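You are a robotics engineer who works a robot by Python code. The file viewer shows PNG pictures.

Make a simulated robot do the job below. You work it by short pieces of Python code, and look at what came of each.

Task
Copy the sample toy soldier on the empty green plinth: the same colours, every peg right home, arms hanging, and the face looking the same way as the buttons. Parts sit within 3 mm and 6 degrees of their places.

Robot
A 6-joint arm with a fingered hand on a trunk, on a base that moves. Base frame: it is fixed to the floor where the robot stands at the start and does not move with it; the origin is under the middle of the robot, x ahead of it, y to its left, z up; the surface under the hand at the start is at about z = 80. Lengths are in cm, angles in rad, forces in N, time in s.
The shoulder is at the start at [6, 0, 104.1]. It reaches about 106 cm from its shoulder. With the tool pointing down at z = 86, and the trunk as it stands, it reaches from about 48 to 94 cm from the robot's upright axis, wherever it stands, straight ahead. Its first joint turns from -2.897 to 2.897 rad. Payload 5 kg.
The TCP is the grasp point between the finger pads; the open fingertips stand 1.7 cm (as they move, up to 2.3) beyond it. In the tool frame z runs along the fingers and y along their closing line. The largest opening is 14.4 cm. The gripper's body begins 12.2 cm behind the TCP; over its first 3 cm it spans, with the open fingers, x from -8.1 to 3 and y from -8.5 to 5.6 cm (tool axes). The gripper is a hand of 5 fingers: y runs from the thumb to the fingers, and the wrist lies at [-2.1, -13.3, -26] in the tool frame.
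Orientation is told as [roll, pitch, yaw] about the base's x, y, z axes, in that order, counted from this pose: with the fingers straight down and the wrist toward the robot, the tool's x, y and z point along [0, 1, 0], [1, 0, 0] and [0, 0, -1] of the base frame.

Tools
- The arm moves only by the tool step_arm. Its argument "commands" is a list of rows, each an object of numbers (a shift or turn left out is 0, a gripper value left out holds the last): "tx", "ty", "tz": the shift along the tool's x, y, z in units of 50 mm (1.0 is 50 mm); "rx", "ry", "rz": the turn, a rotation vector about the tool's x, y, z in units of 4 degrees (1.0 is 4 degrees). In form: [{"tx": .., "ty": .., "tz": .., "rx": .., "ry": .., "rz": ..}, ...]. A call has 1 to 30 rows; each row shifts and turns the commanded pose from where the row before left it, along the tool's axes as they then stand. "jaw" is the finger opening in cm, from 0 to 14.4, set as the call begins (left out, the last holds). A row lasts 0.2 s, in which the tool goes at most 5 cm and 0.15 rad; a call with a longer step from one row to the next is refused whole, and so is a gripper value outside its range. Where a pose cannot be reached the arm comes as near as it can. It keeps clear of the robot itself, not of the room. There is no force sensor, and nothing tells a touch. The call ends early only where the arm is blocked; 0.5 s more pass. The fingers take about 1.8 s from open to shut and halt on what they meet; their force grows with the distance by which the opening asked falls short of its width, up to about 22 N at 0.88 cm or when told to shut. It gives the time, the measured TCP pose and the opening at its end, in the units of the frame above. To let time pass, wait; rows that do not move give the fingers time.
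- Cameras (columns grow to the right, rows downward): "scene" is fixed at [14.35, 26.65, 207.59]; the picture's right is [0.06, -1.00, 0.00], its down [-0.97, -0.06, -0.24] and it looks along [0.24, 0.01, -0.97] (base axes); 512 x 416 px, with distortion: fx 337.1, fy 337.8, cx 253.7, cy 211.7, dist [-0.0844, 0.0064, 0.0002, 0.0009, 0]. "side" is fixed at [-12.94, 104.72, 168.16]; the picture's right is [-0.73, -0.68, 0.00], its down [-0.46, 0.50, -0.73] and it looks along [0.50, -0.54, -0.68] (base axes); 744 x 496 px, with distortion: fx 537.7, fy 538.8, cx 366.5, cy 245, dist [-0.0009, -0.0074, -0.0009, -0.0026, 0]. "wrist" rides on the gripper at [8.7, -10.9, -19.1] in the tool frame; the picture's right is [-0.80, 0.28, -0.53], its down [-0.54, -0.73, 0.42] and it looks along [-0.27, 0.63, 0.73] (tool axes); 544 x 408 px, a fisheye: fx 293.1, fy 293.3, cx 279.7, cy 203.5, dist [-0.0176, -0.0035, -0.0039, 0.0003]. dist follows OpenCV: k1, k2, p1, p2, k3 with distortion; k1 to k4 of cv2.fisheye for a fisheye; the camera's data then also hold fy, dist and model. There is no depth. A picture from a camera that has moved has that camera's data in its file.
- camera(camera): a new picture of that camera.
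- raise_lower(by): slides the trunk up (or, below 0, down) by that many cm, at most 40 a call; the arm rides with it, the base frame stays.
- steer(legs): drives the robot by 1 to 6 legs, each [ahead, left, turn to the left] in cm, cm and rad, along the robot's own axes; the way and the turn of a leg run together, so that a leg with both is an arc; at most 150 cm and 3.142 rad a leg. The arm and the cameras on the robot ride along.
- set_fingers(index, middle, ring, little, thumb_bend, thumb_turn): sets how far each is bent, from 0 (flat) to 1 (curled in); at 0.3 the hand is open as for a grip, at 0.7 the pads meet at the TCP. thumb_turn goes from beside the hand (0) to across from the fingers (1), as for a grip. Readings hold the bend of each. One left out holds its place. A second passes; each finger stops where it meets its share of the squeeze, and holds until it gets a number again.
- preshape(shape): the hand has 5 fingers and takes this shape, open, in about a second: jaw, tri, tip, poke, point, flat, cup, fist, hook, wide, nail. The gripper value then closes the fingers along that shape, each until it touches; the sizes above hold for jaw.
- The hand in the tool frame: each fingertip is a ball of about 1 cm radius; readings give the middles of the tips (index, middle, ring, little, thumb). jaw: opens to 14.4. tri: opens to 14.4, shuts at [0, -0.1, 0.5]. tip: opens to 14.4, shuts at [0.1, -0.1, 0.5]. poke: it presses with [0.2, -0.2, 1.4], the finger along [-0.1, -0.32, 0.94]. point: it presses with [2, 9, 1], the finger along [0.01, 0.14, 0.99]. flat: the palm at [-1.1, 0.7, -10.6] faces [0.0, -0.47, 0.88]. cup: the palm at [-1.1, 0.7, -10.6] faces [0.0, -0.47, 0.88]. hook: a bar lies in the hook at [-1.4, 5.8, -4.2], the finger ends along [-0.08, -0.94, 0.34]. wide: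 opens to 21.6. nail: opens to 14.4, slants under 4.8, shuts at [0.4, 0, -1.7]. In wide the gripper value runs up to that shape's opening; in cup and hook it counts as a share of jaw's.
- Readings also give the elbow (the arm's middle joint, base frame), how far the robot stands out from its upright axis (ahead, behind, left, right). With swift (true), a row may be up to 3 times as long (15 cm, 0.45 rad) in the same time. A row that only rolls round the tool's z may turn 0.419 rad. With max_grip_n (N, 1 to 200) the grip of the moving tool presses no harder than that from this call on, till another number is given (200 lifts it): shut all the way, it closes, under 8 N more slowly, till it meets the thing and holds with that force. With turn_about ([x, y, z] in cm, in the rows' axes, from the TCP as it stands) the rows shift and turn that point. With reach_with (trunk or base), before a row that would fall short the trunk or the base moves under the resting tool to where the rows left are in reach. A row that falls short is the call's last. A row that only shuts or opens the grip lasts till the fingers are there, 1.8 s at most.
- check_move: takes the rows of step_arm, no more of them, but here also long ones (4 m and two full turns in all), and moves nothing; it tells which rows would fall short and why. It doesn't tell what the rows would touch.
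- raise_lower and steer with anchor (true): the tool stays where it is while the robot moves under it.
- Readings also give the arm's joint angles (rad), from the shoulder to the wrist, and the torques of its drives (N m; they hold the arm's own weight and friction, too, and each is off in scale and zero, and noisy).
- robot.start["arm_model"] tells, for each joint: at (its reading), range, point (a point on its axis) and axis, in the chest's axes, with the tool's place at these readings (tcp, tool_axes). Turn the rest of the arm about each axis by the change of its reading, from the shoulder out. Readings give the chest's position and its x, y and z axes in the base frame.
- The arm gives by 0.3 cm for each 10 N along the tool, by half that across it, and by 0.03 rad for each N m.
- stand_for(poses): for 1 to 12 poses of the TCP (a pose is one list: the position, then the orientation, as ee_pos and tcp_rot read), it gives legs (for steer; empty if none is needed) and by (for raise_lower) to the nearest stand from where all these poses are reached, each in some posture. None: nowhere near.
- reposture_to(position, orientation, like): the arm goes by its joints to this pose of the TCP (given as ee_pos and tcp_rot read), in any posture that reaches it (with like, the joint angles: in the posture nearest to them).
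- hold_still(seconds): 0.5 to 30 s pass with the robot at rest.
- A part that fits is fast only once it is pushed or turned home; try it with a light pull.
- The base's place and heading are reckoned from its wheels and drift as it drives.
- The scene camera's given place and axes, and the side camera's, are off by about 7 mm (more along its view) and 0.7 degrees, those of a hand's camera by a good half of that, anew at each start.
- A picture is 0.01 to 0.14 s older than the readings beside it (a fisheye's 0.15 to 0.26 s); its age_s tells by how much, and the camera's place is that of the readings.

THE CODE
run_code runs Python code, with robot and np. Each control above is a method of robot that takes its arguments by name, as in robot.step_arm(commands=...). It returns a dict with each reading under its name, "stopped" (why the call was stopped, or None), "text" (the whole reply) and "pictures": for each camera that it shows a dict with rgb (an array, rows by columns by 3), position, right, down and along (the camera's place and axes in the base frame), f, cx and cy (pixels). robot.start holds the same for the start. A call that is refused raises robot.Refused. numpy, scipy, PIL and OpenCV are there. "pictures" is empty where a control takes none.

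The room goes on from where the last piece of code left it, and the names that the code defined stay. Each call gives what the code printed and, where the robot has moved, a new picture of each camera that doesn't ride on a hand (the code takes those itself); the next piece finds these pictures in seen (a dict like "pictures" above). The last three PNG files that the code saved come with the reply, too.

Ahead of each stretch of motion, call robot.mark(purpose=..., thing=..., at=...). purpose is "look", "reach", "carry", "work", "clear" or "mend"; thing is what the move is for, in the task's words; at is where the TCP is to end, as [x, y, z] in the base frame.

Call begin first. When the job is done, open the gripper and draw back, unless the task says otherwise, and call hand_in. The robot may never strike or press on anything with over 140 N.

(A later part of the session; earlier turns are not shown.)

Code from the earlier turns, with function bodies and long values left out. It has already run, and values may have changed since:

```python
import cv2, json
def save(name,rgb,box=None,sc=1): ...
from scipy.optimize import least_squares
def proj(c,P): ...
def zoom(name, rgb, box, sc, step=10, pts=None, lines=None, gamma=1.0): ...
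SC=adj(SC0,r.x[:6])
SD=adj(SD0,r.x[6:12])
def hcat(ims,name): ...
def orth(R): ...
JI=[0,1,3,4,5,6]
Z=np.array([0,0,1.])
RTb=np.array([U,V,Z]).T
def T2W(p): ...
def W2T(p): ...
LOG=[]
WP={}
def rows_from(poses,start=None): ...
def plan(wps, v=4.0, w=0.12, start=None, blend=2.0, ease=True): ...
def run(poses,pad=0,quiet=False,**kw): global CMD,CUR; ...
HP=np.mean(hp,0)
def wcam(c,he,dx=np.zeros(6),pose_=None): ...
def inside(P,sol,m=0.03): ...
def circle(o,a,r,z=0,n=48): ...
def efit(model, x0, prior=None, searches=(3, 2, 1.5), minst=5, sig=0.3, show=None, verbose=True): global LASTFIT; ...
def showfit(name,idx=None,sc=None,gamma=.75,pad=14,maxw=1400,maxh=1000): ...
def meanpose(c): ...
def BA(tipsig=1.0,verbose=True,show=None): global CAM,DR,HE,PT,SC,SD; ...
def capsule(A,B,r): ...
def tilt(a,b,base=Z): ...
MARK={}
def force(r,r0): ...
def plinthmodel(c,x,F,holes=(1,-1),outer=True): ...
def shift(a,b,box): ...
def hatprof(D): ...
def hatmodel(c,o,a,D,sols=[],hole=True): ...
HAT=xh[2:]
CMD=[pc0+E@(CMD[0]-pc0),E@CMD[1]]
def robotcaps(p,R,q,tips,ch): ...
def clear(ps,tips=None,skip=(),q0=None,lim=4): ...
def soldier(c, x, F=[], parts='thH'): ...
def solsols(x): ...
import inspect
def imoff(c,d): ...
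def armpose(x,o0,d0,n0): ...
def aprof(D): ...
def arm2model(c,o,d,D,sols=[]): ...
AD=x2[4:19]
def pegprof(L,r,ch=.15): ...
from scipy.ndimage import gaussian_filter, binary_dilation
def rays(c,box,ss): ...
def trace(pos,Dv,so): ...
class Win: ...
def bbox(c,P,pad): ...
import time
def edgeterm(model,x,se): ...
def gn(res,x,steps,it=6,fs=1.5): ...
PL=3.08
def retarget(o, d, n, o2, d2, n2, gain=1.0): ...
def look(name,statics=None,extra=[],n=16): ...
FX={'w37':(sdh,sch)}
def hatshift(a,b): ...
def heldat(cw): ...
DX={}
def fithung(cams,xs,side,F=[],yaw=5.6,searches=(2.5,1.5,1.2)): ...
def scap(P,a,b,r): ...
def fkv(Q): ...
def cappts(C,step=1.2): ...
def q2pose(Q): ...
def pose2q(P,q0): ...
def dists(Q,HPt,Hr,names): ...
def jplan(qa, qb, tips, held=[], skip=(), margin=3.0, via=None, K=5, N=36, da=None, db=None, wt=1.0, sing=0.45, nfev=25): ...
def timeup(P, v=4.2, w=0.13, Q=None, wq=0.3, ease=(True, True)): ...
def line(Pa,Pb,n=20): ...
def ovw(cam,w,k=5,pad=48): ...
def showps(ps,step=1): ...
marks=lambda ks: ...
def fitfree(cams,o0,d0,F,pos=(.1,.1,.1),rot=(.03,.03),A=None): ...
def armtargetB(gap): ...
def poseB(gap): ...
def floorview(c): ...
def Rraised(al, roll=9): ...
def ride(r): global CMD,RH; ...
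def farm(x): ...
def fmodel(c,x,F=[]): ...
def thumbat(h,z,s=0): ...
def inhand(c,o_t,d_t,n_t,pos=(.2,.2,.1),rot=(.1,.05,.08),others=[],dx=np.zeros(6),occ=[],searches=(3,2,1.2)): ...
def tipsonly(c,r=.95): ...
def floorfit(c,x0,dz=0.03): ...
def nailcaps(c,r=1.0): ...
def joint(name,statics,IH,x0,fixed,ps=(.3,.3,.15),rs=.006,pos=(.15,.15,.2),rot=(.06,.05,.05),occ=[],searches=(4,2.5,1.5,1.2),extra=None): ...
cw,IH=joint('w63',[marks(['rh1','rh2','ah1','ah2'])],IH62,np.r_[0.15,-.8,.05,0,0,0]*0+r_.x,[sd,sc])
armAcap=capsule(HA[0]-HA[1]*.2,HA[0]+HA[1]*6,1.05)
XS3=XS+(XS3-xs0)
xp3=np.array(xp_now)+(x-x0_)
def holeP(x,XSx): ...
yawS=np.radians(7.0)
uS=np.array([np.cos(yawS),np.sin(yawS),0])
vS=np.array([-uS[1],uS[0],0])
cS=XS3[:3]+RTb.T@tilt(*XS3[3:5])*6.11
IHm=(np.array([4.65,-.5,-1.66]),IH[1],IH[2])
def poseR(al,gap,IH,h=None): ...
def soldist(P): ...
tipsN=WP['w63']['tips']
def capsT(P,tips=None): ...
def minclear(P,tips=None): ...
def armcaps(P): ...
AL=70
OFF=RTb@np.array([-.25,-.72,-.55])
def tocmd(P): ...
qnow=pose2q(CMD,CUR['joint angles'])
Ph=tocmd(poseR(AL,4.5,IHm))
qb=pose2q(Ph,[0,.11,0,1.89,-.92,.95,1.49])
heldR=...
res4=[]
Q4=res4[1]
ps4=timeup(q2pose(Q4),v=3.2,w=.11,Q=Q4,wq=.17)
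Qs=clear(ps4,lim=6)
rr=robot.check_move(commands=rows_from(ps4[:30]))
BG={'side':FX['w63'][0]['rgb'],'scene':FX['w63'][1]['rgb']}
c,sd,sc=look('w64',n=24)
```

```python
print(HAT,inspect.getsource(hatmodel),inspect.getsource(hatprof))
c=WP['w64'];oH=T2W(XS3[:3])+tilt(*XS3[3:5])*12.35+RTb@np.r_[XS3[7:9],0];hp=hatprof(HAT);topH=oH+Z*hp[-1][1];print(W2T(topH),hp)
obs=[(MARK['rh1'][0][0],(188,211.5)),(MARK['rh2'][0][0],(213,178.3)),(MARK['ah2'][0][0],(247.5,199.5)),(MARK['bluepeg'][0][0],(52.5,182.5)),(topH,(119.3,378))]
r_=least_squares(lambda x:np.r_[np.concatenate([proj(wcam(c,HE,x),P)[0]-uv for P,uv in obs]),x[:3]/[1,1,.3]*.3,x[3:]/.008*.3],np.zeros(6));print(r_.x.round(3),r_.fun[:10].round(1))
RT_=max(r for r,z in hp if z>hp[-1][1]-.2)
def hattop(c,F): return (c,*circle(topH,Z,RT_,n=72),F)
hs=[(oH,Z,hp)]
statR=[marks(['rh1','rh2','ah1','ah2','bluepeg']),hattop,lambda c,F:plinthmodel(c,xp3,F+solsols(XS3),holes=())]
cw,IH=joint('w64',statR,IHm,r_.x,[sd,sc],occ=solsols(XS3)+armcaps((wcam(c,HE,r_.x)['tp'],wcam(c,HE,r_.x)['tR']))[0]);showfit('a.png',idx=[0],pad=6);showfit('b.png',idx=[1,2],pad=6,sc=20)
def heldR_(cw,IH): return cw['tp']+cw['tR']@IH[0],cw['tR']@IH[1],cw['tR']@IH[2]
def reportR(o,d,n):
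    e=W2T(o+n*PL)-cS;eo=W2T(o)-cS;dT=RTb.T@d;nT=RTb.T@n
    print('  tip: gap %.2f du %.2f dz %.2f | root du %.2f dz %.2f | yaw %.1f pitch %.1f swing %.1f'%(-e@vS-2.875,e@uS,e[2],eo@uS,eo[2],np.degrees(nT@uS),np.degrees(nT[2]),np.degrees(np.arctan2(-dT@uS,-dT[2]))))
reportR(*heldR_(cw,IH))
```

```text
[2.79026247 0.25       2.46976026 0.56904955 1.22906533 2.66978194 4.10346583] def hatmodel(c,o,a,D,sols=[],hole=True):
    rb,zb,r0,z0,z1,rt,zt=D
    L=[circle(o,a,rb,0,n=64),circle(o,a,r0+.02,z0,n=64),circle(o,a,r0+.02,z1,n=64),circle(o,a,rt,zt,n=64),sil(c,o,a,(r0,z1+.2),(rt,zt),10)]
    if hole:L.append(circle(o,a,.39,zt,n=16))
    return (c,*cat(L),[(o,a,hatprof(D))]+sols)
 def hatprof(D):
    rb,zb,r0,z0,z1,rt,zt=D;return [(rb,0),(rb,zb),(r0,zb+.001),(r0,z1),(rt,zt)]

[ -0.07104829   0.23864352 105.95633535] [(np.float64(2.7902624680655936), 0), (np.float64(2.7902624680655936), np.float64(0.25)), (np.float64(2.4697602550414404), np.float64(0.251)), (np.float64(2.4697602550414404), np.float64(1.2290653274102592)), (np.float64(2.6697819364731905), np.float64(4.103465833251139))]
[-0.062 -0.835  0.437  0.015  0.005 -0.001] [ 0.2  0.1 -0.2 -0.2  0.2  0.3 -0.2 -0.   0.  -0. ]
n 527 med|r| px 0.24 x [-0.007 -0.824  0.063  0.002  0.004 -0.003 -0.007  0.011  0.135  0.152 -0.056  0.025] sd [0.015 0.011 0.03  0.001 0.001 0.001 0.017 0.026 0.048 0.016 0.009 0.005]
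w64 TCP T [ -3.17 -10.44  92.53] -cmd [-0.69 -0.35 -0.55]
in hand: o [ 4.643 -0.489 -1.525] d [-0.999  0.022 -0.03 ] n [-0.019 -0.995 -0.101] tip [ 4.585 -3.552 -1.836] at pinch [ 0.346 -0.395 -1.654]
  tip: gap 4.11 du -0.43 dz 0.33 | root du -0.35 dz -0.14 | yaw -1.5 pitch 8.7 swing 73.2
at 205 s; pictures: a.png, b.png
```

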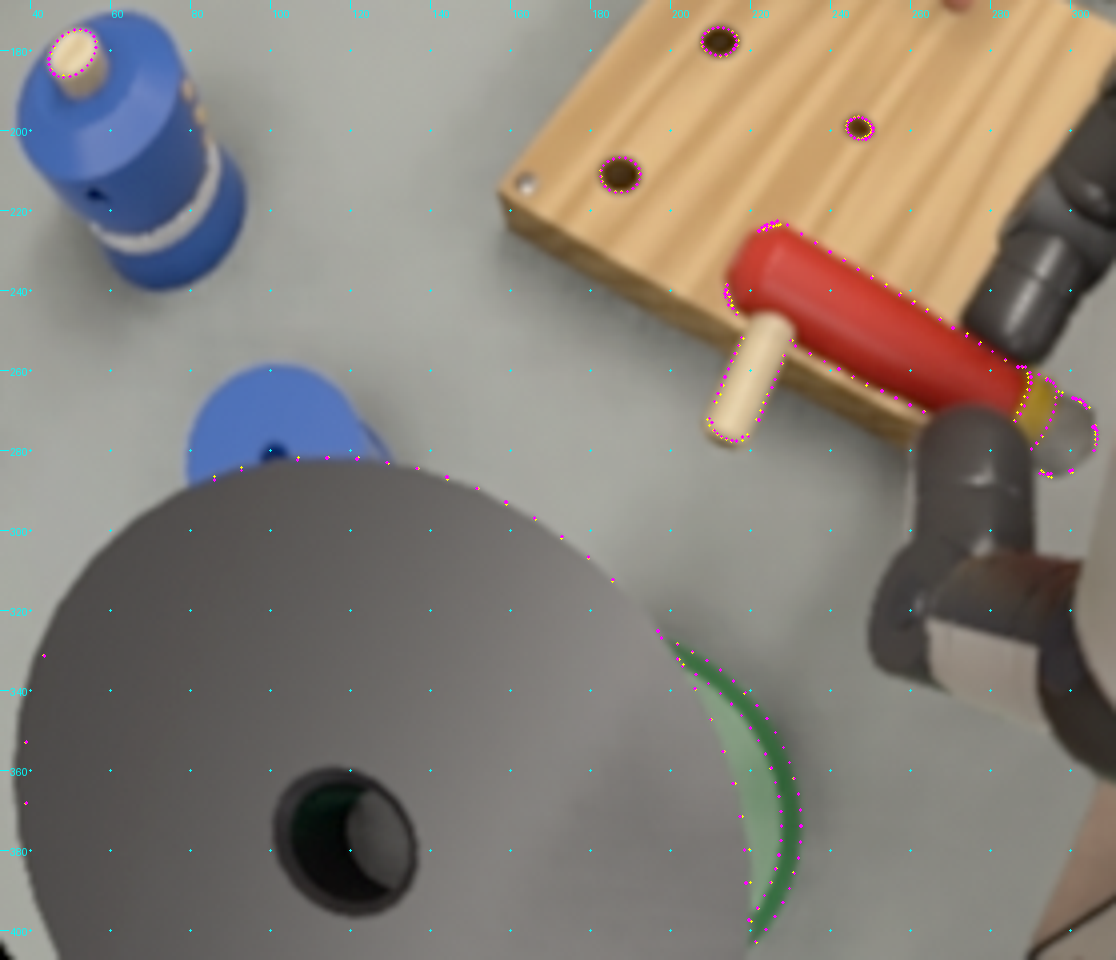

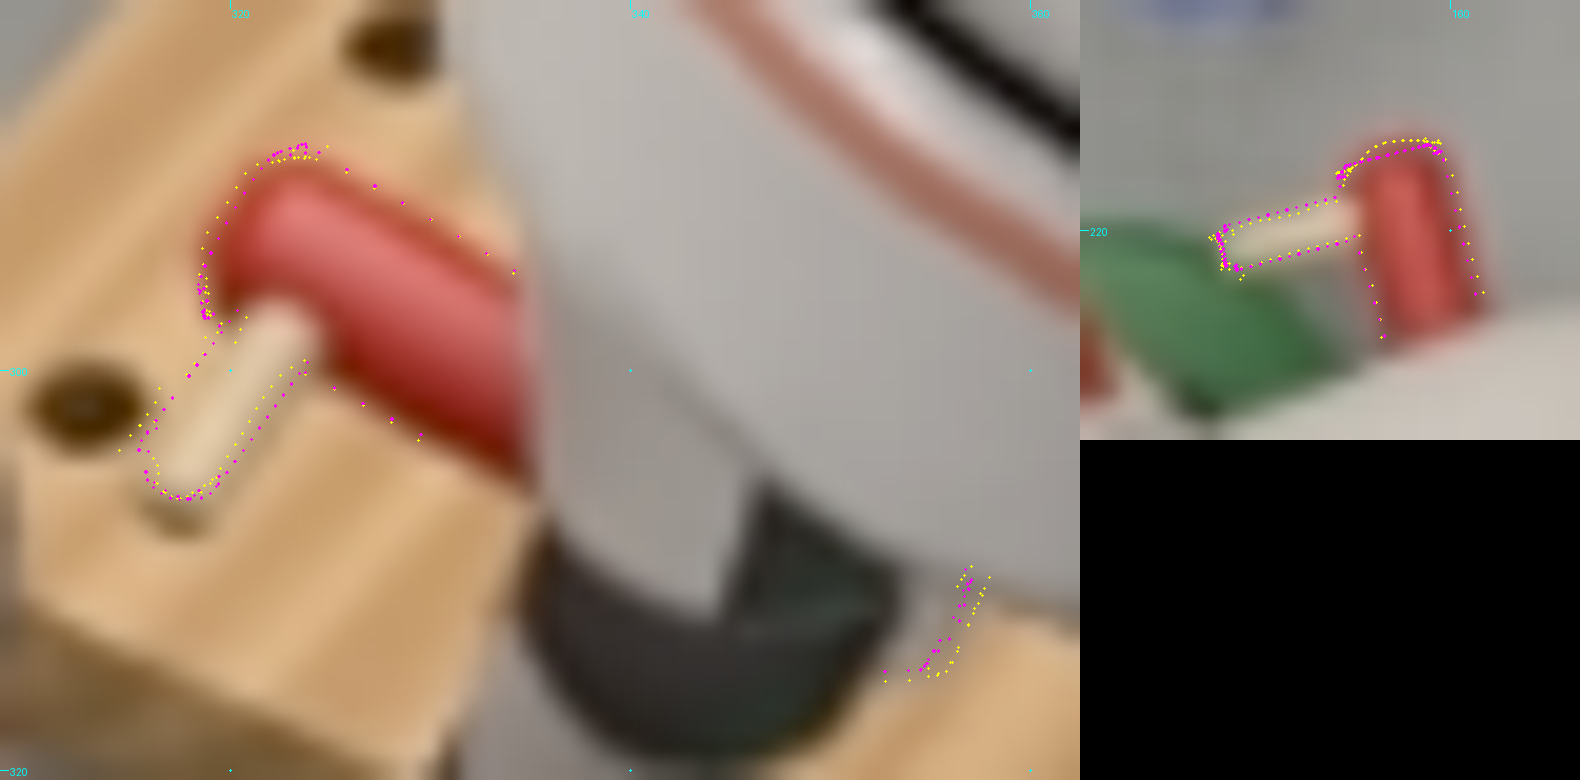

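```python
def camR_(name,x0,IH,free=True,hat0=np.zeros(3),searches=(5,3,1.5,1.2),XSx=None):
    c0=WP[name];meanpose(c0);XSx=XS3 if XSx is None else XSx
    def m(x):
        cw=wcam(c0,HE,x[:6]);o,d,n=heldR_(cw,IH);F=nailcaps(cw,1.05)+[capsule(o-d*.3,o+d*6,1.1),capsule(o,o+n*2.9,.6)];t=topH+RTb@np.r_[x[6:8],0];H=[(t-Z*4.2,Z,[(2.85,0),(2.85,4.15)])]
        return [marks(['rh1','rh2','ah1','ah2','bluepeg'])(cw,F+H),(cw,*circle(t,Z,2.67+x[8],n=90),F),plinthmodel(cw,xp3,F+H+solsols(XSx),holes=())]
    X0=np.r_[x0,hat0];sp=np.r_[.2,.2,.15,[.004]*3,([.03,.03,.02] if free else [.1,.1,.001])]
    x,s=efit(m,X0,prior=lambda x:(x-X0)/sp*2,searches=searches,minst=3);CAM[name]=cw=wcam(c0,HE,x[:6]);DX[name]=x[:6]
    print(name,'TCP T',W2T(cw['tp']).round(3),'-cmd',(RTb.T@(cw['tp']-c0['cmd'][0])).round(2),'hat',x[6:].round(3));return cw,x[6:]
cw,hat0=camR_('w64',DX['w64'],IHm);showfit('c.png',pad=6)
def inpaint(c,sols,box,grow=3):
    D=rays(c,box,1);m=np.zeros(D.shape[:2],bool)
    for so in sols: m|=np.isfinite(trace(c['position'],D,so)[0])
    M=np.zeros(c['rgb'].shape[:2],np.uint8);M[box[1]:box[3],box[0]:box[2]]=binary_dilation(m,iterations=grow);return cv2.inpaint(c['rgb'],M,4,cv2.INPAINT_TELEA)
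def armparts2(o,d,n,L,r,ch): return [((o,d,aprof(AD)),[0,0,0,1,1,1,2,2,2]),((o,n,[(r,0),(r,L-ch),(r-ch*.8,L),(.02,L+.001)]),[3,4,4])]
def absfit2(cw,fixed,IH,XSx,shape=(3.08,.39,.1),ssh=(.04,.015,.04),it=3,pos=.15,rot=.08,usew=True,ign2=[]):
    o0,d0,n0=heldR_(cw,IH);SS=solsols(XSx);near=[p[0] for p in armparts2(o0,d0,n0,*shape)];F=nailcaps(cw,1.15);A=armcaps((cw['tp'],cw['tR']))[0];A=[(o,a,[(r*1.15,z) for r,z in pr]) for o,a,pr in A]
    pts=[o0-d0*1.2,o0+d0*3,o0+n0*3.3];Ws=[];sg=[]
    for k,bgn in fixed:
        Ws.append(Win(k,BG[bgn],bbox(k,pts,8),SS,F+A+ign2,near=near,ss=6));sg.append((.6,1.25))
    if usew:
        box=bbox(cw,[o0-d0*1.2,o0+d0*1.5,o0+n0*3.3],14);Ws.append(Win(cw,inpaint(cw,near,box),box,[],F+[(o,a,[(r*1.03,z) for r,z in pr]) for o,a,pr in SS],near=near,ss=3));sg.append((.75,1.4))
    em=lambda x:[arm2model(cw,*armpose(x,o0,d0,n0)[:2],AD,nailcaps(cw,.97)+SS+[(o0,n0,pegprof(PL,.45))])]
    x=np.r_[np.zeros(6),shape];x0=x.copy();sp=np.r_[[pos]*3,[rot]*3,ssh];parts=lambda x:armparts2(*armpose(x,o0,d0,n0),*x[6:9])
    for se in(2,1.0):
        et=edgeterm(em,x,se)
        x,s=gn(lambda x:np.concatenate([W.res(parts(x),g)/(3 if W.c is not cw else 6) for W,g in zip(Ws,sg)]+[et(x),(x-x0)/sp*2]),x,[.03]*3+[.012]*3+[.04,.02,.03],it=it)
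    print('rms',[W.res(parts(x),g,keep=True).std().round(2) for W,g in zip(Ws,sg)],'shape',x[6:].round(3),'sd',s.round(3))
    o,d,n=armpose(x,o0,d0,n0);R_=cw['tR'];IH=(R_.T@(o-cw['tp']),R_.T@d,R_.T@n);print('in hand: o',IH[0].round(3),'d',IH[1].round(3),'n',IH[2].round(3),'tip',(IH[0]+IH[2]*PL).round(3),'at pinch',(IH[0]+IH[1]*4.3).round(3));reportR(o,d,n)
    return IH,x,Ws
t=time.time();IH0=(np.array([4.64,-.49,-1.55]),IH[1],orth(np.array([IH[1],[-.02,-1,0.0],np.cross(IH[1],[-.02,-1,0.0])]).T)[:,1])
IH,xx,Ws=absfit2(cw,[(sd,'side'),(sc,'scene')],IH0,XS3);print(time.time()-t)
hcat(Ws[0].show(9)+Ws[1].show(9),'a.png');hcat(Ws[2].show(7),'b.png')
```

```text
n 193 med|r| px 0.14 x [-0.014 -0.826  0.07   0.002  0.004 -0.003 -0.007  0.076  0.075] sd [0.022 0.029 0.036 0.002 0.001 0.001 0.032 0.051 0.016]
w64 TCP T [ -3.175 -10.437  92.533] -cmd [-0.7  -0.35 -0.54] hat [-0.007  0.076  0.075]
rms [np.float64(5.01), np.float64(3.67), np.float64(6.79)] shape [3.118 0.408 0.148] sd [0.005 0.006 0.013 0.005 0.005 0.003 0.011 0.005 0.016]
in hand: o [ 4.61  -0.461 -1.5  ] d [-0.999  0.045 -0.023] n [-0.045 -0.997  0.065] tip [ 4.472 -3.532 -1.302] at pinch [ 0.316 -0.269 -1.6  ]
  tip: gap 4.10 du -0.37 dz -0.21 | root du -0.38 dz -0.17 | yaw 0.1 pitch -0.7 swing 72.7
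24.652050733566284
at 205 s; pictures: c.png, a.png, b.png
```

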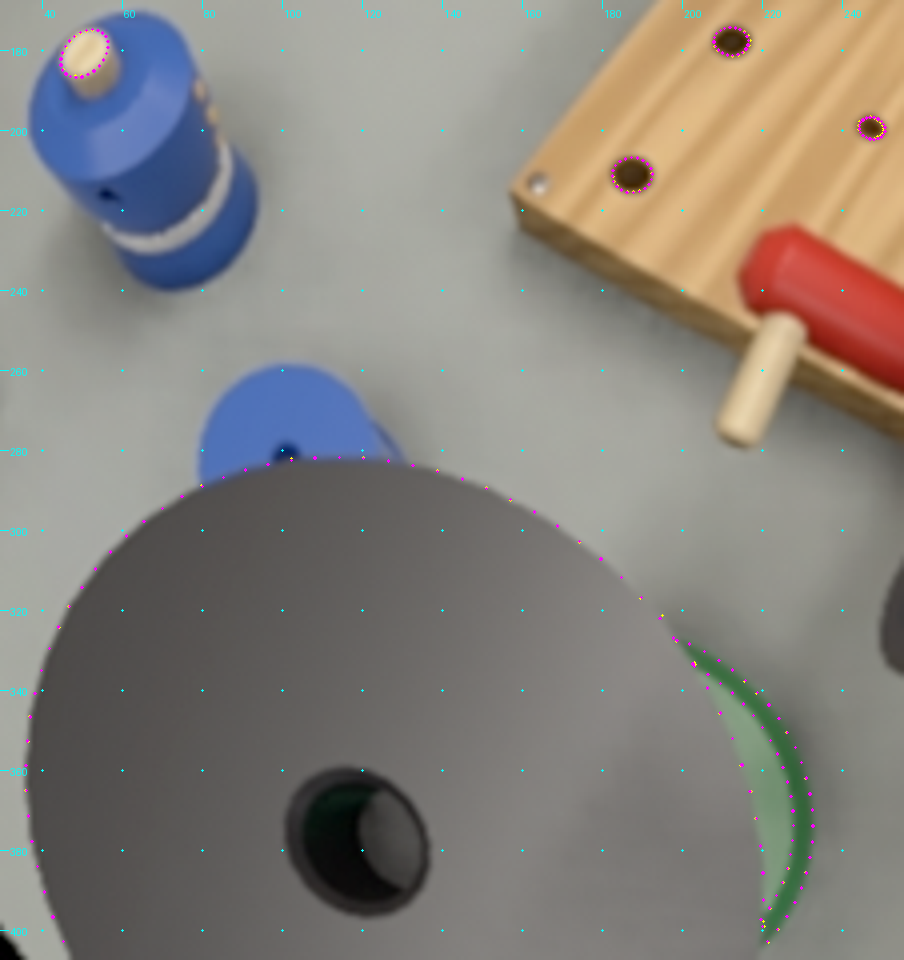

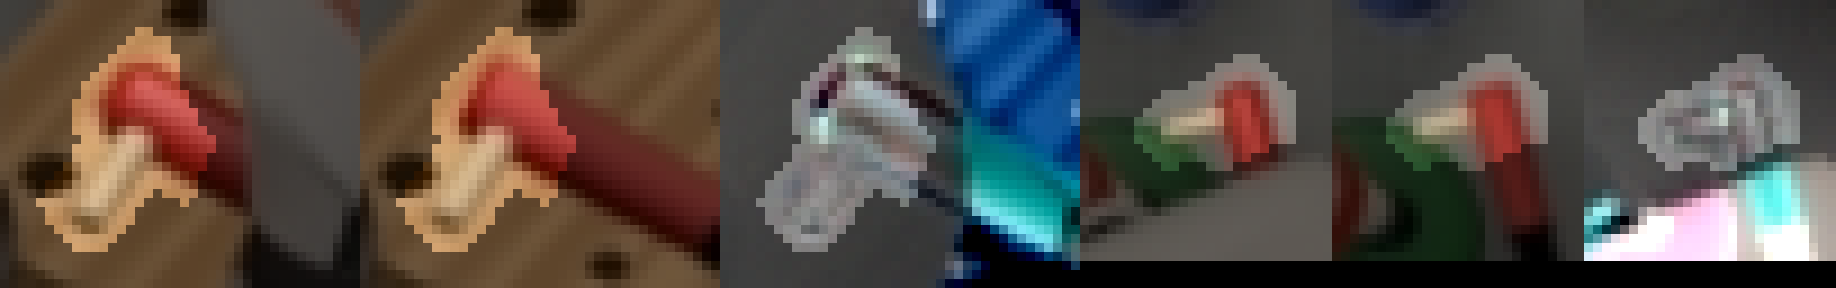

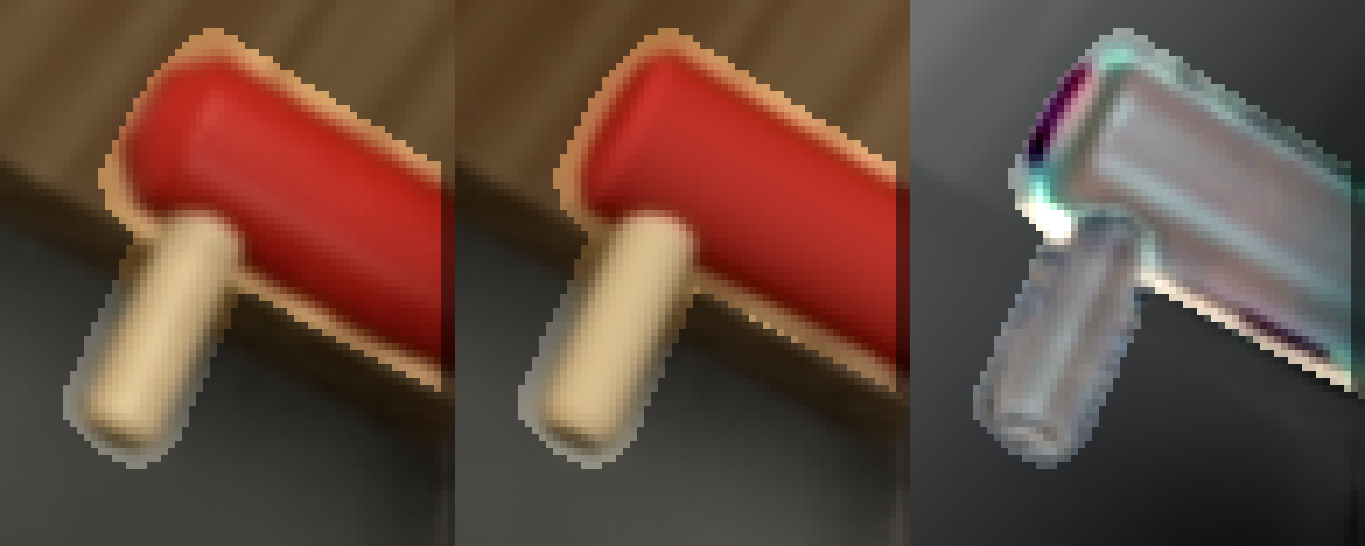

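```python
o,d,n=heldR_(cw,IH);shape=xx[6:9].copy();sg=[(.6,1.25),(.6,1.25),(.75,1.4)];AD0=AD.copy()
def rs_(x):
    global AD
    AD=AD0.copy();AD[[0,1,2,3,4,5]]=[x[0]-.02,x[1],x[0],x[2],x[3],x[4]]
    return np.concatenate([W.res(armparts2(o,d,n,*shape),g)/(3 if i<2 else 6) for i,(W,g) in enumerate(zip(Ws,sg))]+[(x-[-1.05,.55,.9,-.55,.76])/[.2,.2,.03,.2,.01]])
x,s=gn(rs_,[-1.05,.55,.9,-.55,.76],[.03]*5,it=5);rs_(x);print(x.round(3),s.round(3))
IH,xx,Ws=absfit2(cw,[(sd,'side'),(sc,'scene')],IH,XS3,shape=shape,ssh=(.03,.01,.03))
hcat(Ws[2].show(7),'b.png');hcat(Ws[0].show(9)+Ws[1].show(9),'a.png')
for nm,k in(('side',sd),('scene',sc)):
    x,s=efit(lambda x:soldier(imoff(k,x),XS3,nailcaps(cw,1.3)+armcaps((cw['tp'],cw['tR']))[0]+[armAcap]),np.zeros(2),searches=(2,1.5))
    x,s=efit(lambda x:[marks(['rh1','rh2','ah1','ah2','bluepeg','bluehat'])(imoff(FX['w63'][nm=='scene'],x),[])],np.zeros(2),searches=(2,1.5))
```

```text
[-1.027  0.467  0.887 -0.608  0.785] [0.007 0.015 0.004 0.014 0.01 ]
rms [np.float64(3.58), np.float64(3.54), np.float64(4.76)] shape [3.103 0.403 0.135] sd [0.005 0.006 0.013 0.005 0.004 0.002 0.011 0.004 0.014]
in hand: o [ 4.612 -0.469 -1.51 ] d [-0.999  0.043 -0.019] n [-0.043 -0.997  0.071] tip [ 4.479 -3.538 -1.291] at pinch [ 0.316 -0.286 -1.59 ]
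  tip: gap 4.09 du -0.36 dz -0.22 | root du -0.38 dz -0.16 | yaw 0.4 pitch -1.1 swing 72.4
n 341 med|r| px 0.17 x [0.005 0.014] sd [0.061 0.061]
n 168 med|r| px 0.11 x [-0.006  0.135] sd [0.081 0.073]
n 309 med|r| px 0.27 x [ 0.056 -0.035] sd [0.081 0.072]
n 168 med|r| px 0.12 x [0.077 0.079] sd [0.075 0.079]
at 205 s; pictures: b.png, a.png
```

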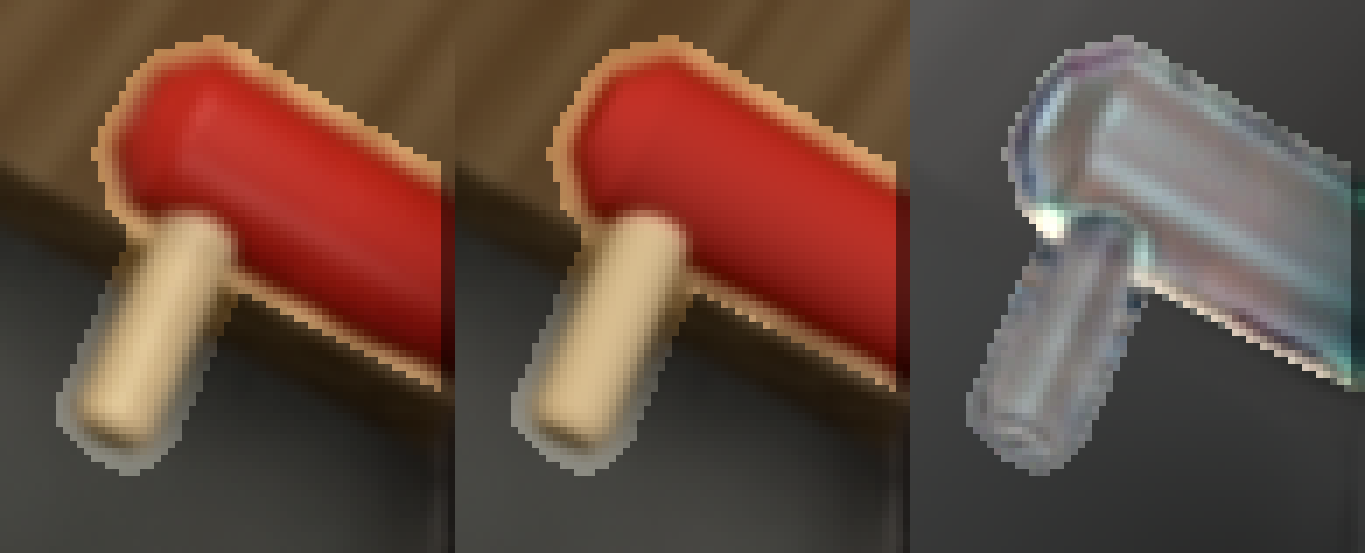

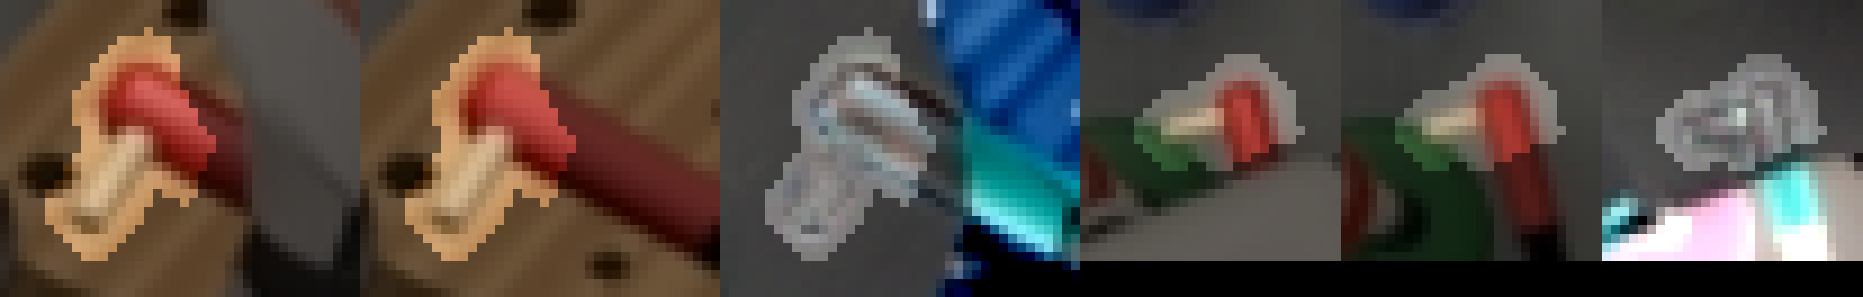

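```python
PL=3.1;SHP=xx[6:9].copy();IHR=IH
def tgtR(gap,al=72.4,du=0,dz=.04):
    a=np.radians(al);return T2W(cS+uS*du+Z*dz-vS*(2.875+PL+gap)),RTb@(-np.sin(a)*uS-np.cos(a)*Z),RTb@vS
o,d,n=heldR_(cw,IHR);P1=retarget(o,d,n,*tgtR(.5,du=-.05));P0=retarget(o,d,n,*tgtR(2.2,du=-.05))
print(W2T(P1[0])-W2T(CMD[0]))
r=run(plan([P0,P1],v=1.0,w=.03,blend=.5))
c,sd,sc=look('w65',n=24);meanpose(c);hatshift('w63','w65')
save('a.png',(255*(c['rgb']/255.)**.8).astype(np.uint8),sc=2)
hcat([zoom(None,sd['rgb'],(275,280,345,360),9,step=10,gamma=.8),zoom(None,sc['rgb'],(110,200,165,250),14,step=10,gamma=.8)],'b.png')
```

```text
[-0.10768536  3.60856056  0.19873417]
t 206.2 stop None pos [32.73, 65.03, 92.87] T [-3.15 -6.18 92.87] rot [0.328, 0.077, -1.242] open 0.81
  q [-0.065, 0.047, 0.0, 1.951, -0.934, 0.955, 1.58] tau [0.91, -19.73, 0.07, -15.55, -1.47, -1.07, 0.08] chest [-31.19, 69.24, 96.06]
  bend [0.74, 1.0, 1.0, 1.0, 0.51, 1.0] tips [[0.5, 1.29, -1.65], [-1.23, -0.31, -8.23], [-3.59, -0.66, -9.29], [-5.27, -0.79, -9.96], [0.36, -1.76, -1.77]]
  rows 5 meas-cmd T [-0.57  0.3  -0.41] rot [-0.0056 -0.0026  0.0059]
hat shift side (array([-0.08,  0.25], dtype=float32), 0.953) scene (array([0.01, 0.03], dtype=float32), 0.999) plinth (array([-0.24,  0.4 ], dtype=float32), 0.918)
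at 206 s; pictures: scene, side, a.png, b.png
```

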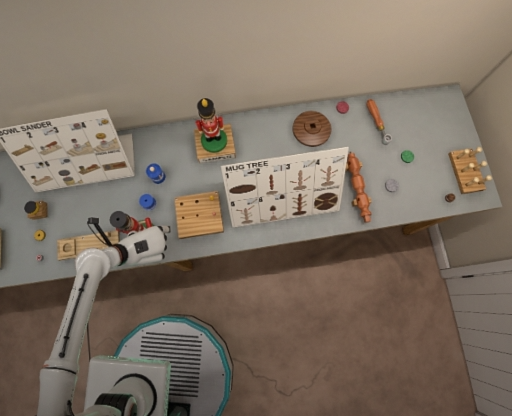

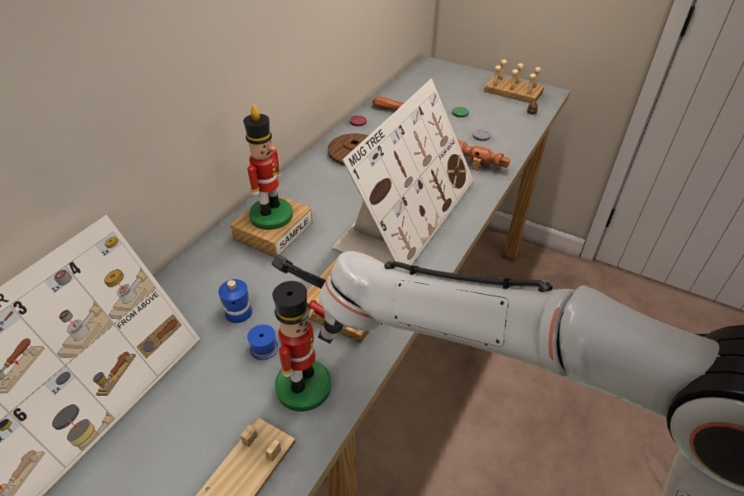

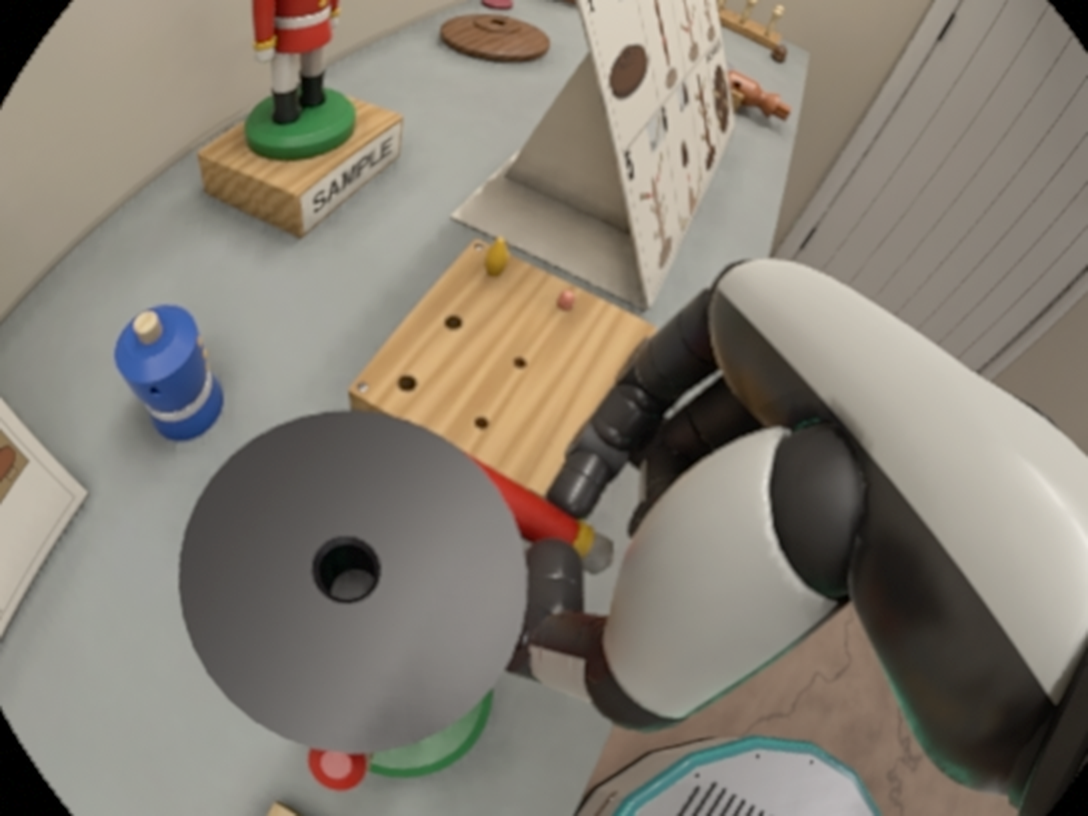

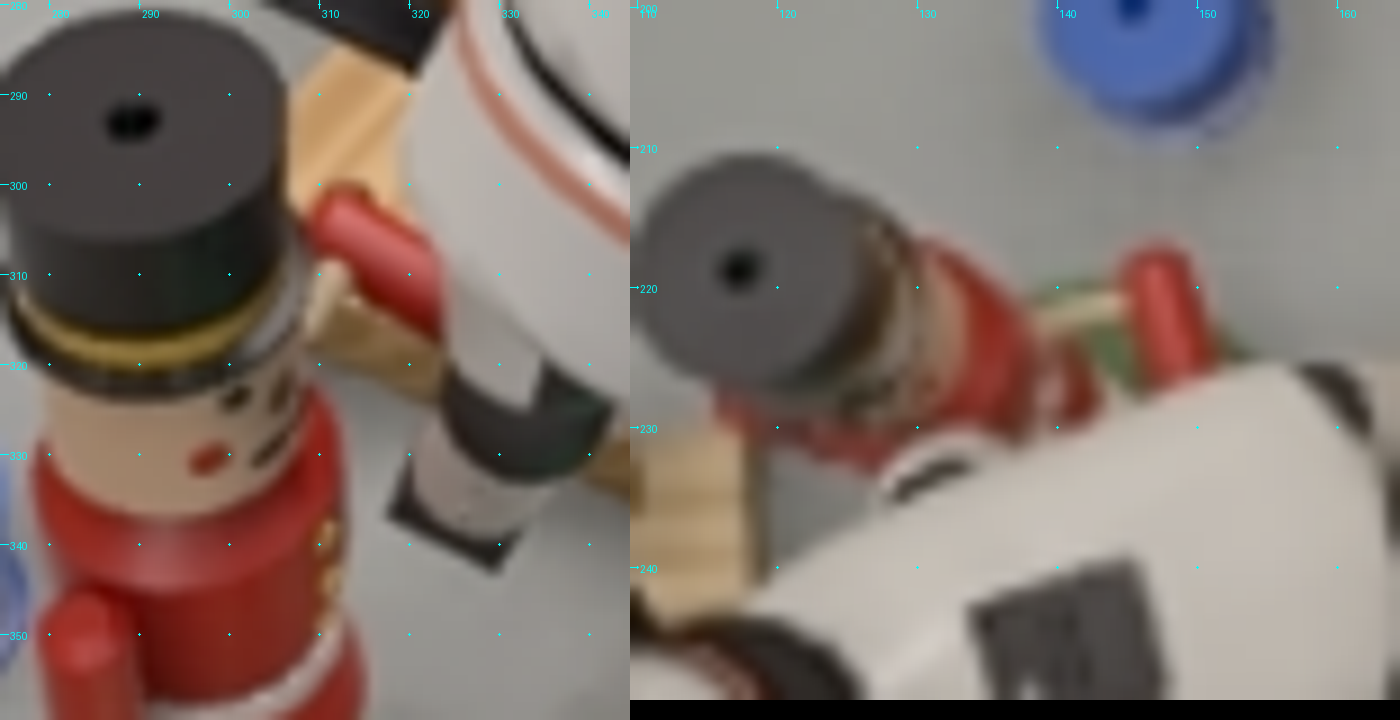

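```python
cw,hat1=camR_('w65',DX['w64'],IHR,free=False,hat0=hat0);reportR(*heldR_(cw,IHR));showfit('c.png',pad=6)
def absfit3(cw,fixed,IH,XSx,it=3,pos=.1,rot=.015):
    o0,d0,n0=heldR_(cw,IH);SS=solsols(XSx);near=[p[0] for p in armparts2(o0,d0,n0,*SHP)];F=nailcaps(cw,1.15);A=armcaps((cw['tp'],cw['tR']))[0];A=[(o,a,[(r*1.1,z) for r,z in pr]) for o,a,pr in A]
    pts=[o0-d0*1.2,o0+d0*3,o0+n0*3.3];Ws=[Win(k,BG[b],bbox(k,pts,8),SS,F+A,near=near,ss=6) for k,b in fixed]
    parts=lambda x:armparts2(*armpose(x,o0,d0,n0),*SHP);sp=np.r_[[pos]*3,[rot]*3]
    x,s=gn(lambda x:np.concatenate([W.res(parts(x),(.6,1.25))/3 for W in Ws]+[x/sp*3]),np.zeros(6),[.03]*3+[.012]*3,it=it+2)
    print('rms',[W.res(parts(x),(.6,1.25),keep=True).std().round(2) for W in Ws],'x',(RTb.T@x[:3]).round(3),(RTb.T@x[3:]).round(3),'sd',s.round(3));reportR(*armpose(x,o0,d0,n0));return armpose(x,o0,d0,n0),Ws
PP,Ws=absfit3(cw,[(sd,'side'),(sc,'scene')],IHR,XS3)
hcat(Ws[0].show(9)+Ws[1].show(9),'a.png')
print('cuff shift',shift(WP['w64']['rgb'],WP['w65']['rgb'],(272,250,300,278)))
```

```text
n 246 med|r| px 0.15 x [ 0.046 -0.922  0.021  0.003  0.003 -0.006 -0.018  0.022  0.075] sd [0.026 0.038 0.018 0.002 0.002 0.001 0.052 0.056 0.001]
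w65 TCP T [-3.252 -7.01  92.89 ] -cmd [-0.67 -0.53 -0.38] hat [-0.018  0.022  0.075]
  tip: gap 0.69 du -0.05 dz 0.21 | root du -0.06 dz 0.22 | yaw 0.1 pitch -0.1 swing 72.2
rms [np.float64(6.01), np.float64(3.55)] x [0.031 0.13  0.   ] [-0.003 -0.009 -0.002] sd [0.019 0.014 0.025 0.008 0.013 0.007]
  tip: gap 0.56 du 0.00 dz 0.20 | root du -0.01 dz 0.22 | yaw 0.2 pitch -0.3 swing 71.7
cuff shift (array([0.01, 0.  ], dtype=float32), 0.995)
at 206 s; pictures: c.png, a.png
```

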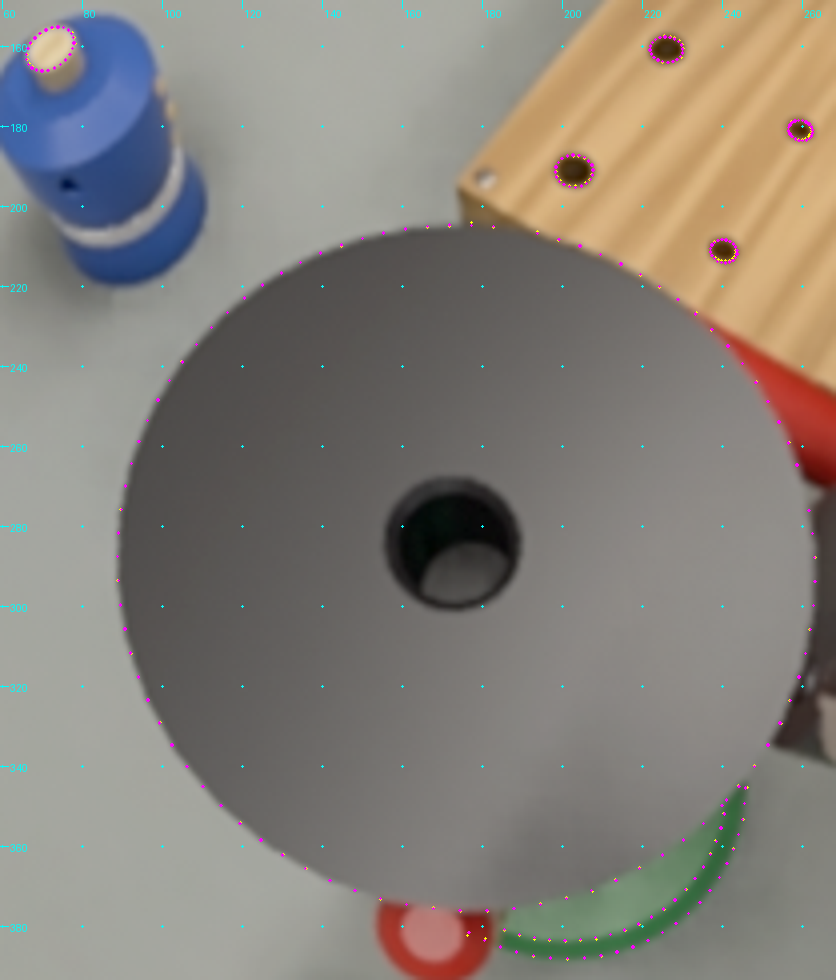

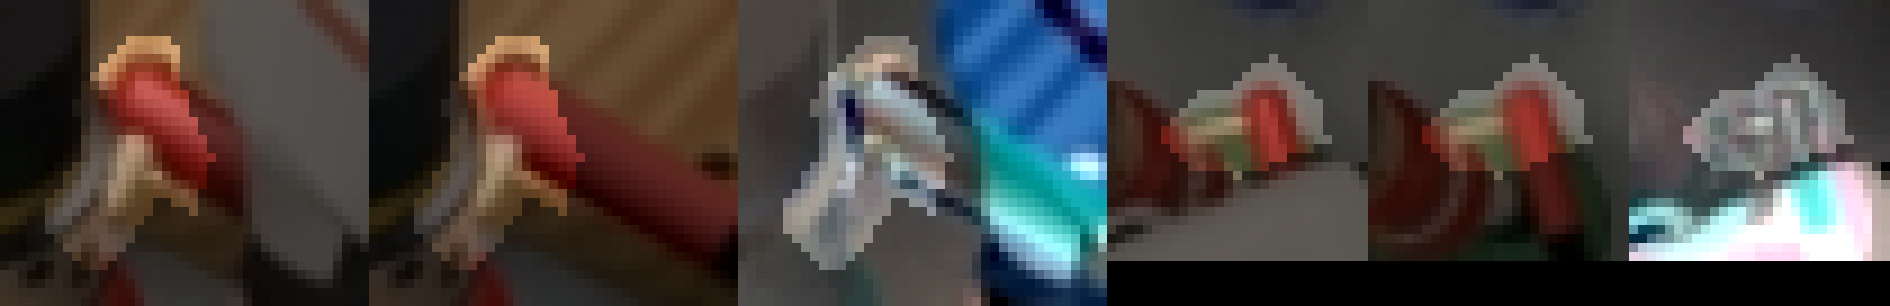

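```python
robot.mark(purpose='work',thing='second arm',at=[float(x) for x in (CMD[0]+OFF+RTb@(vS*2.8)).round(1)])
r=run(plan([(CMD[0]+RTb@(vS*.42+uS*.01)-Z*.17,CMD[1])],v=.25,ease=False));free=LOG[-1]
c,sd,sc=look('w66',n=16);cw,hat1=camR_('w66',DX['w65'],IHR,free=False,hat0=hat0);reportR(*heldR_(cw,IHR))
PP,Ws=absfit3(cw,[(sd,'side'),(sc,'scene')],IHR,XS3)
def hatsh(k):
    print('hat shift side',shift(FX['w65'][0]['rgb'],FX[k][0]['rgb'],(268,277,300,320))[0],'scene',shift(FX['w65'][1]['rgb'],FX[k][1]['rgb'],(108,206,128,224))[0],'cuff',shift(WP['w65']['rgb'],WP[k]['rgb'],(280,250,302,278))[0])
hatsh('w66')
```

```text
t 207.1 stop None pos [32.7, 65.48, 92.65] T [-3.08 -5.73 92.65] rot [0.328, 0.08, -1.241] open 0.81
  q [-0.073, 0.047, 0.0, 1.957, -0.937, 0.956, 1.588] tau [0.37, -19.92, -0.01, -15.18, -1.53, -1.22, 0.15] chest [-31.19, 69.24, 96.06]
  bend [0.74, 1.0, 1.0, 1.0, 0.51, 1.0] tips [[0.5, 1.29, -1.65], [-1.23, -0.31, -8.23], [-3.59, -0.66, -9.29], [-5.27, -0.79, -9.96], [0.36, -1.76, -1.77]]
  rows 2 meas-cmd T [-0.46  0.33 -0.46] rot [-0.0026 -0.0023  0.0069]
n 251 med|r| px 0.15 x [ 0.087 -0.802  0.059  0.002  0.004 -0.004 -0.021  0.015  0.075] sd [0.024 0.036 0.016 0.002 0.002 0.001 0.05  0.053 0.001]
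w66 TCP T [-3.192 -6.446 92.717] -cmd [-0.57 -0.38 -0.39] hat [-0.021  0.015  0.075]
  tip: gap 0.13 du 0.07 dz 0.04 | root du 0.08 dz 0.04 | yaw -0.1 pitch 0.0 swing 72.3
rms [np.float64(5.45), np.float64(3.25)] x [-0.045 -0.016  0.027] [-0.101  0.023 -0.007] sd [0.025 0.018 0.031 0.034 0.01  0.014]
  tip: gap 0.16 du 0.04 dz -0.23 | root du 0.03 dz 0.07 | yaw 0.2 pitch -5.6 swing 74.3
hat shift side [-0.09  0.26] scene [-0.    0.01] cuff [ 0.02 -0.  ]
at 207 s; pictures: scene, side
```

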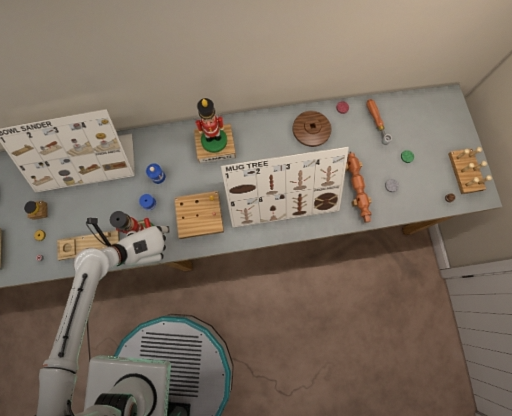

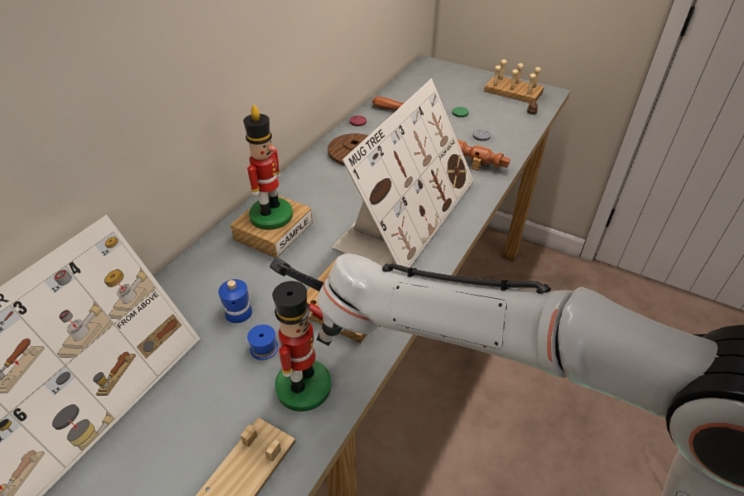

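```python
r=run(plan([(CMD[0]+RTb@(vS*.68-uS*.04),CMD[1])],v=.23,ease=False));force(LOG[-1],free)
c,sd,sc=look('w67',n=12);cw,hat1=camR_('w67',DX['w66'],IHR,free=False,hat0=hat0,searches=(9,5,2,1.2));reportR(*heldR_(cw,IHR));hatsh('w67')
hcat([zoom(None,sd['rgb'],(275,280,345,360),9,step=10,gamma=.8),zoom(None,sc['rgb'],(110,200,165,250),14,step=10,gamma=.8)],'b.png')
```

```text
t 207.9 stop None pos [32.38, 66.2, 92.54] T [-3.24 -4.96 92.54] rot [0.328, 0.077, -1.242] open 0.81
  q [-0.087, 0.042, 0.0, 1.962, -0.944, 0.963, 1.602] tau [0.34, -19.97, 0.08, -15.64, -1.61, -1.06, 0.11] chest [-31.19, 69.24, 96.06]
  bend [0.74, 1.0, 1.0, 1.0, 0.51, 1.0] tips [[0.52, 1.35, -1.5], [-1.23, -0.31, -8.23], [-3.59, -0.66, -9.29], [-5.27, -0.79, -9.96], [0.36, -1.76, -1.77]]
  rows 3 meas-cmd T [-0.49  0.43 -0.57] rot [-0.0056 -0.0026  0.0059]
  dtau [-0.03 -0.05 -0.46 -0.08  0.16 -0.04] push T [-1.1 -0.   1. ]
n 226 med|r| px 0.11 x [ 0.053 -1.036  0.021  0.003  0.004 -0.004 -0.039 -0.012  0.075] sd [0.025 0.031 0.016 0.002 0.002 0.001 0.05  0.051 0.001]
w67 TCP T [-3.333 -5.961 92.58 ] -cmd [-0.59 -0.57 -0.53] hat [-0.039 -0.012  0.075]
  tip: gap -0.37 du -0.01 dz -0.10 | root du -0.00 dz -0.10 | yaw -0.1 pitch 0.1 swing 72.3
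hat shift side [0.07 0.6 ] scene [-0.03  0.13] cuff [-0.48 -1.04]
at 208 s; pictures: scene, side, b.png
```

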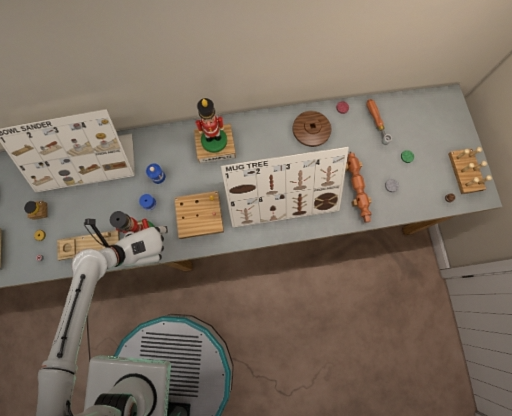

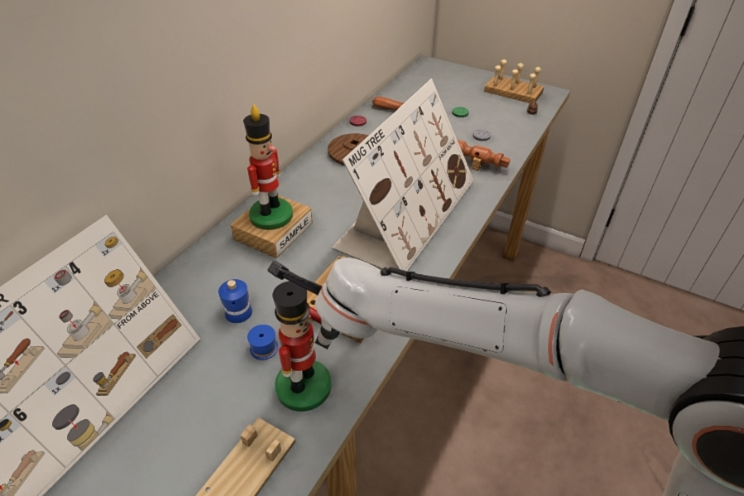

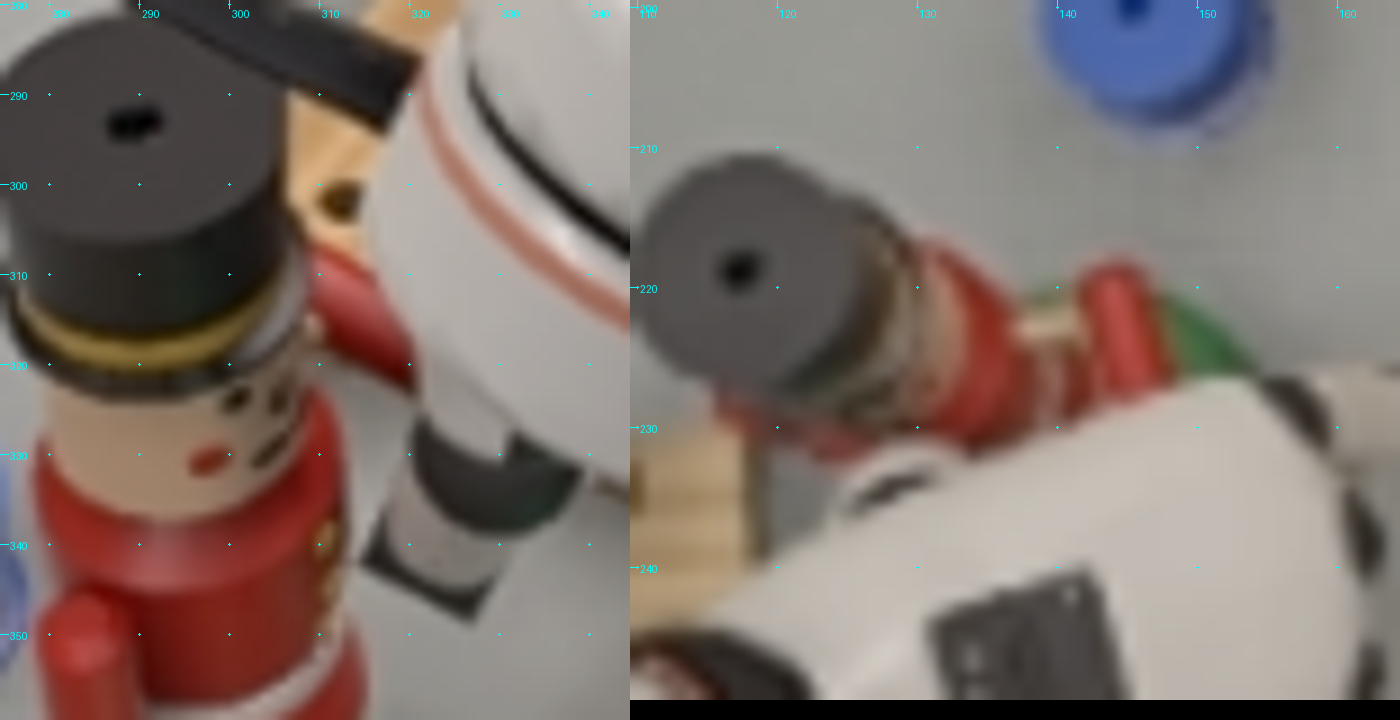

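```python
hcat([zoom(None,WP[k]['rgb'],(255,225,320,300),7,step=10,gamma=.7) for k in('w65','w66','w67')],'a.png')
for k in('w66','w67'): print(shift(WP['w65']['rgb'],WP[k]['rgb'],(287,256,308,286)),shift(WP['w65']['rgb'],WP[k]['rgb'],(282,226,302,252)))
PP,Ws=absfit3(cw,[(sc,'scene')],IHR,XS3,rot=.005,pos=.05);hcat(Ws[0].show(14),'b.png')
```

```text
(array([-0.05, -0.06], dtype=float32), 0.997) (array([0.01, 0.  ], dtype=float32), 0.999)
(array([-0.26, -1.18], dtype=float32), 0.973) (array([-0.97, -0.94], dtype=float32), 0.992)
rms [np.float64(3.06)] x [-0.062  0.208 -0.008] [-0. -0. -0.] sd [0.035 0.034 0.034 0.003 0.003 0.003]
  tip: gap -0.58 du -0.04 dz -0.10 | root du -0.04 dz -0.11 | yaw -0.1 pitch 0.1 swing 72.3
at 208 s; pictures: a.png, b.png
```

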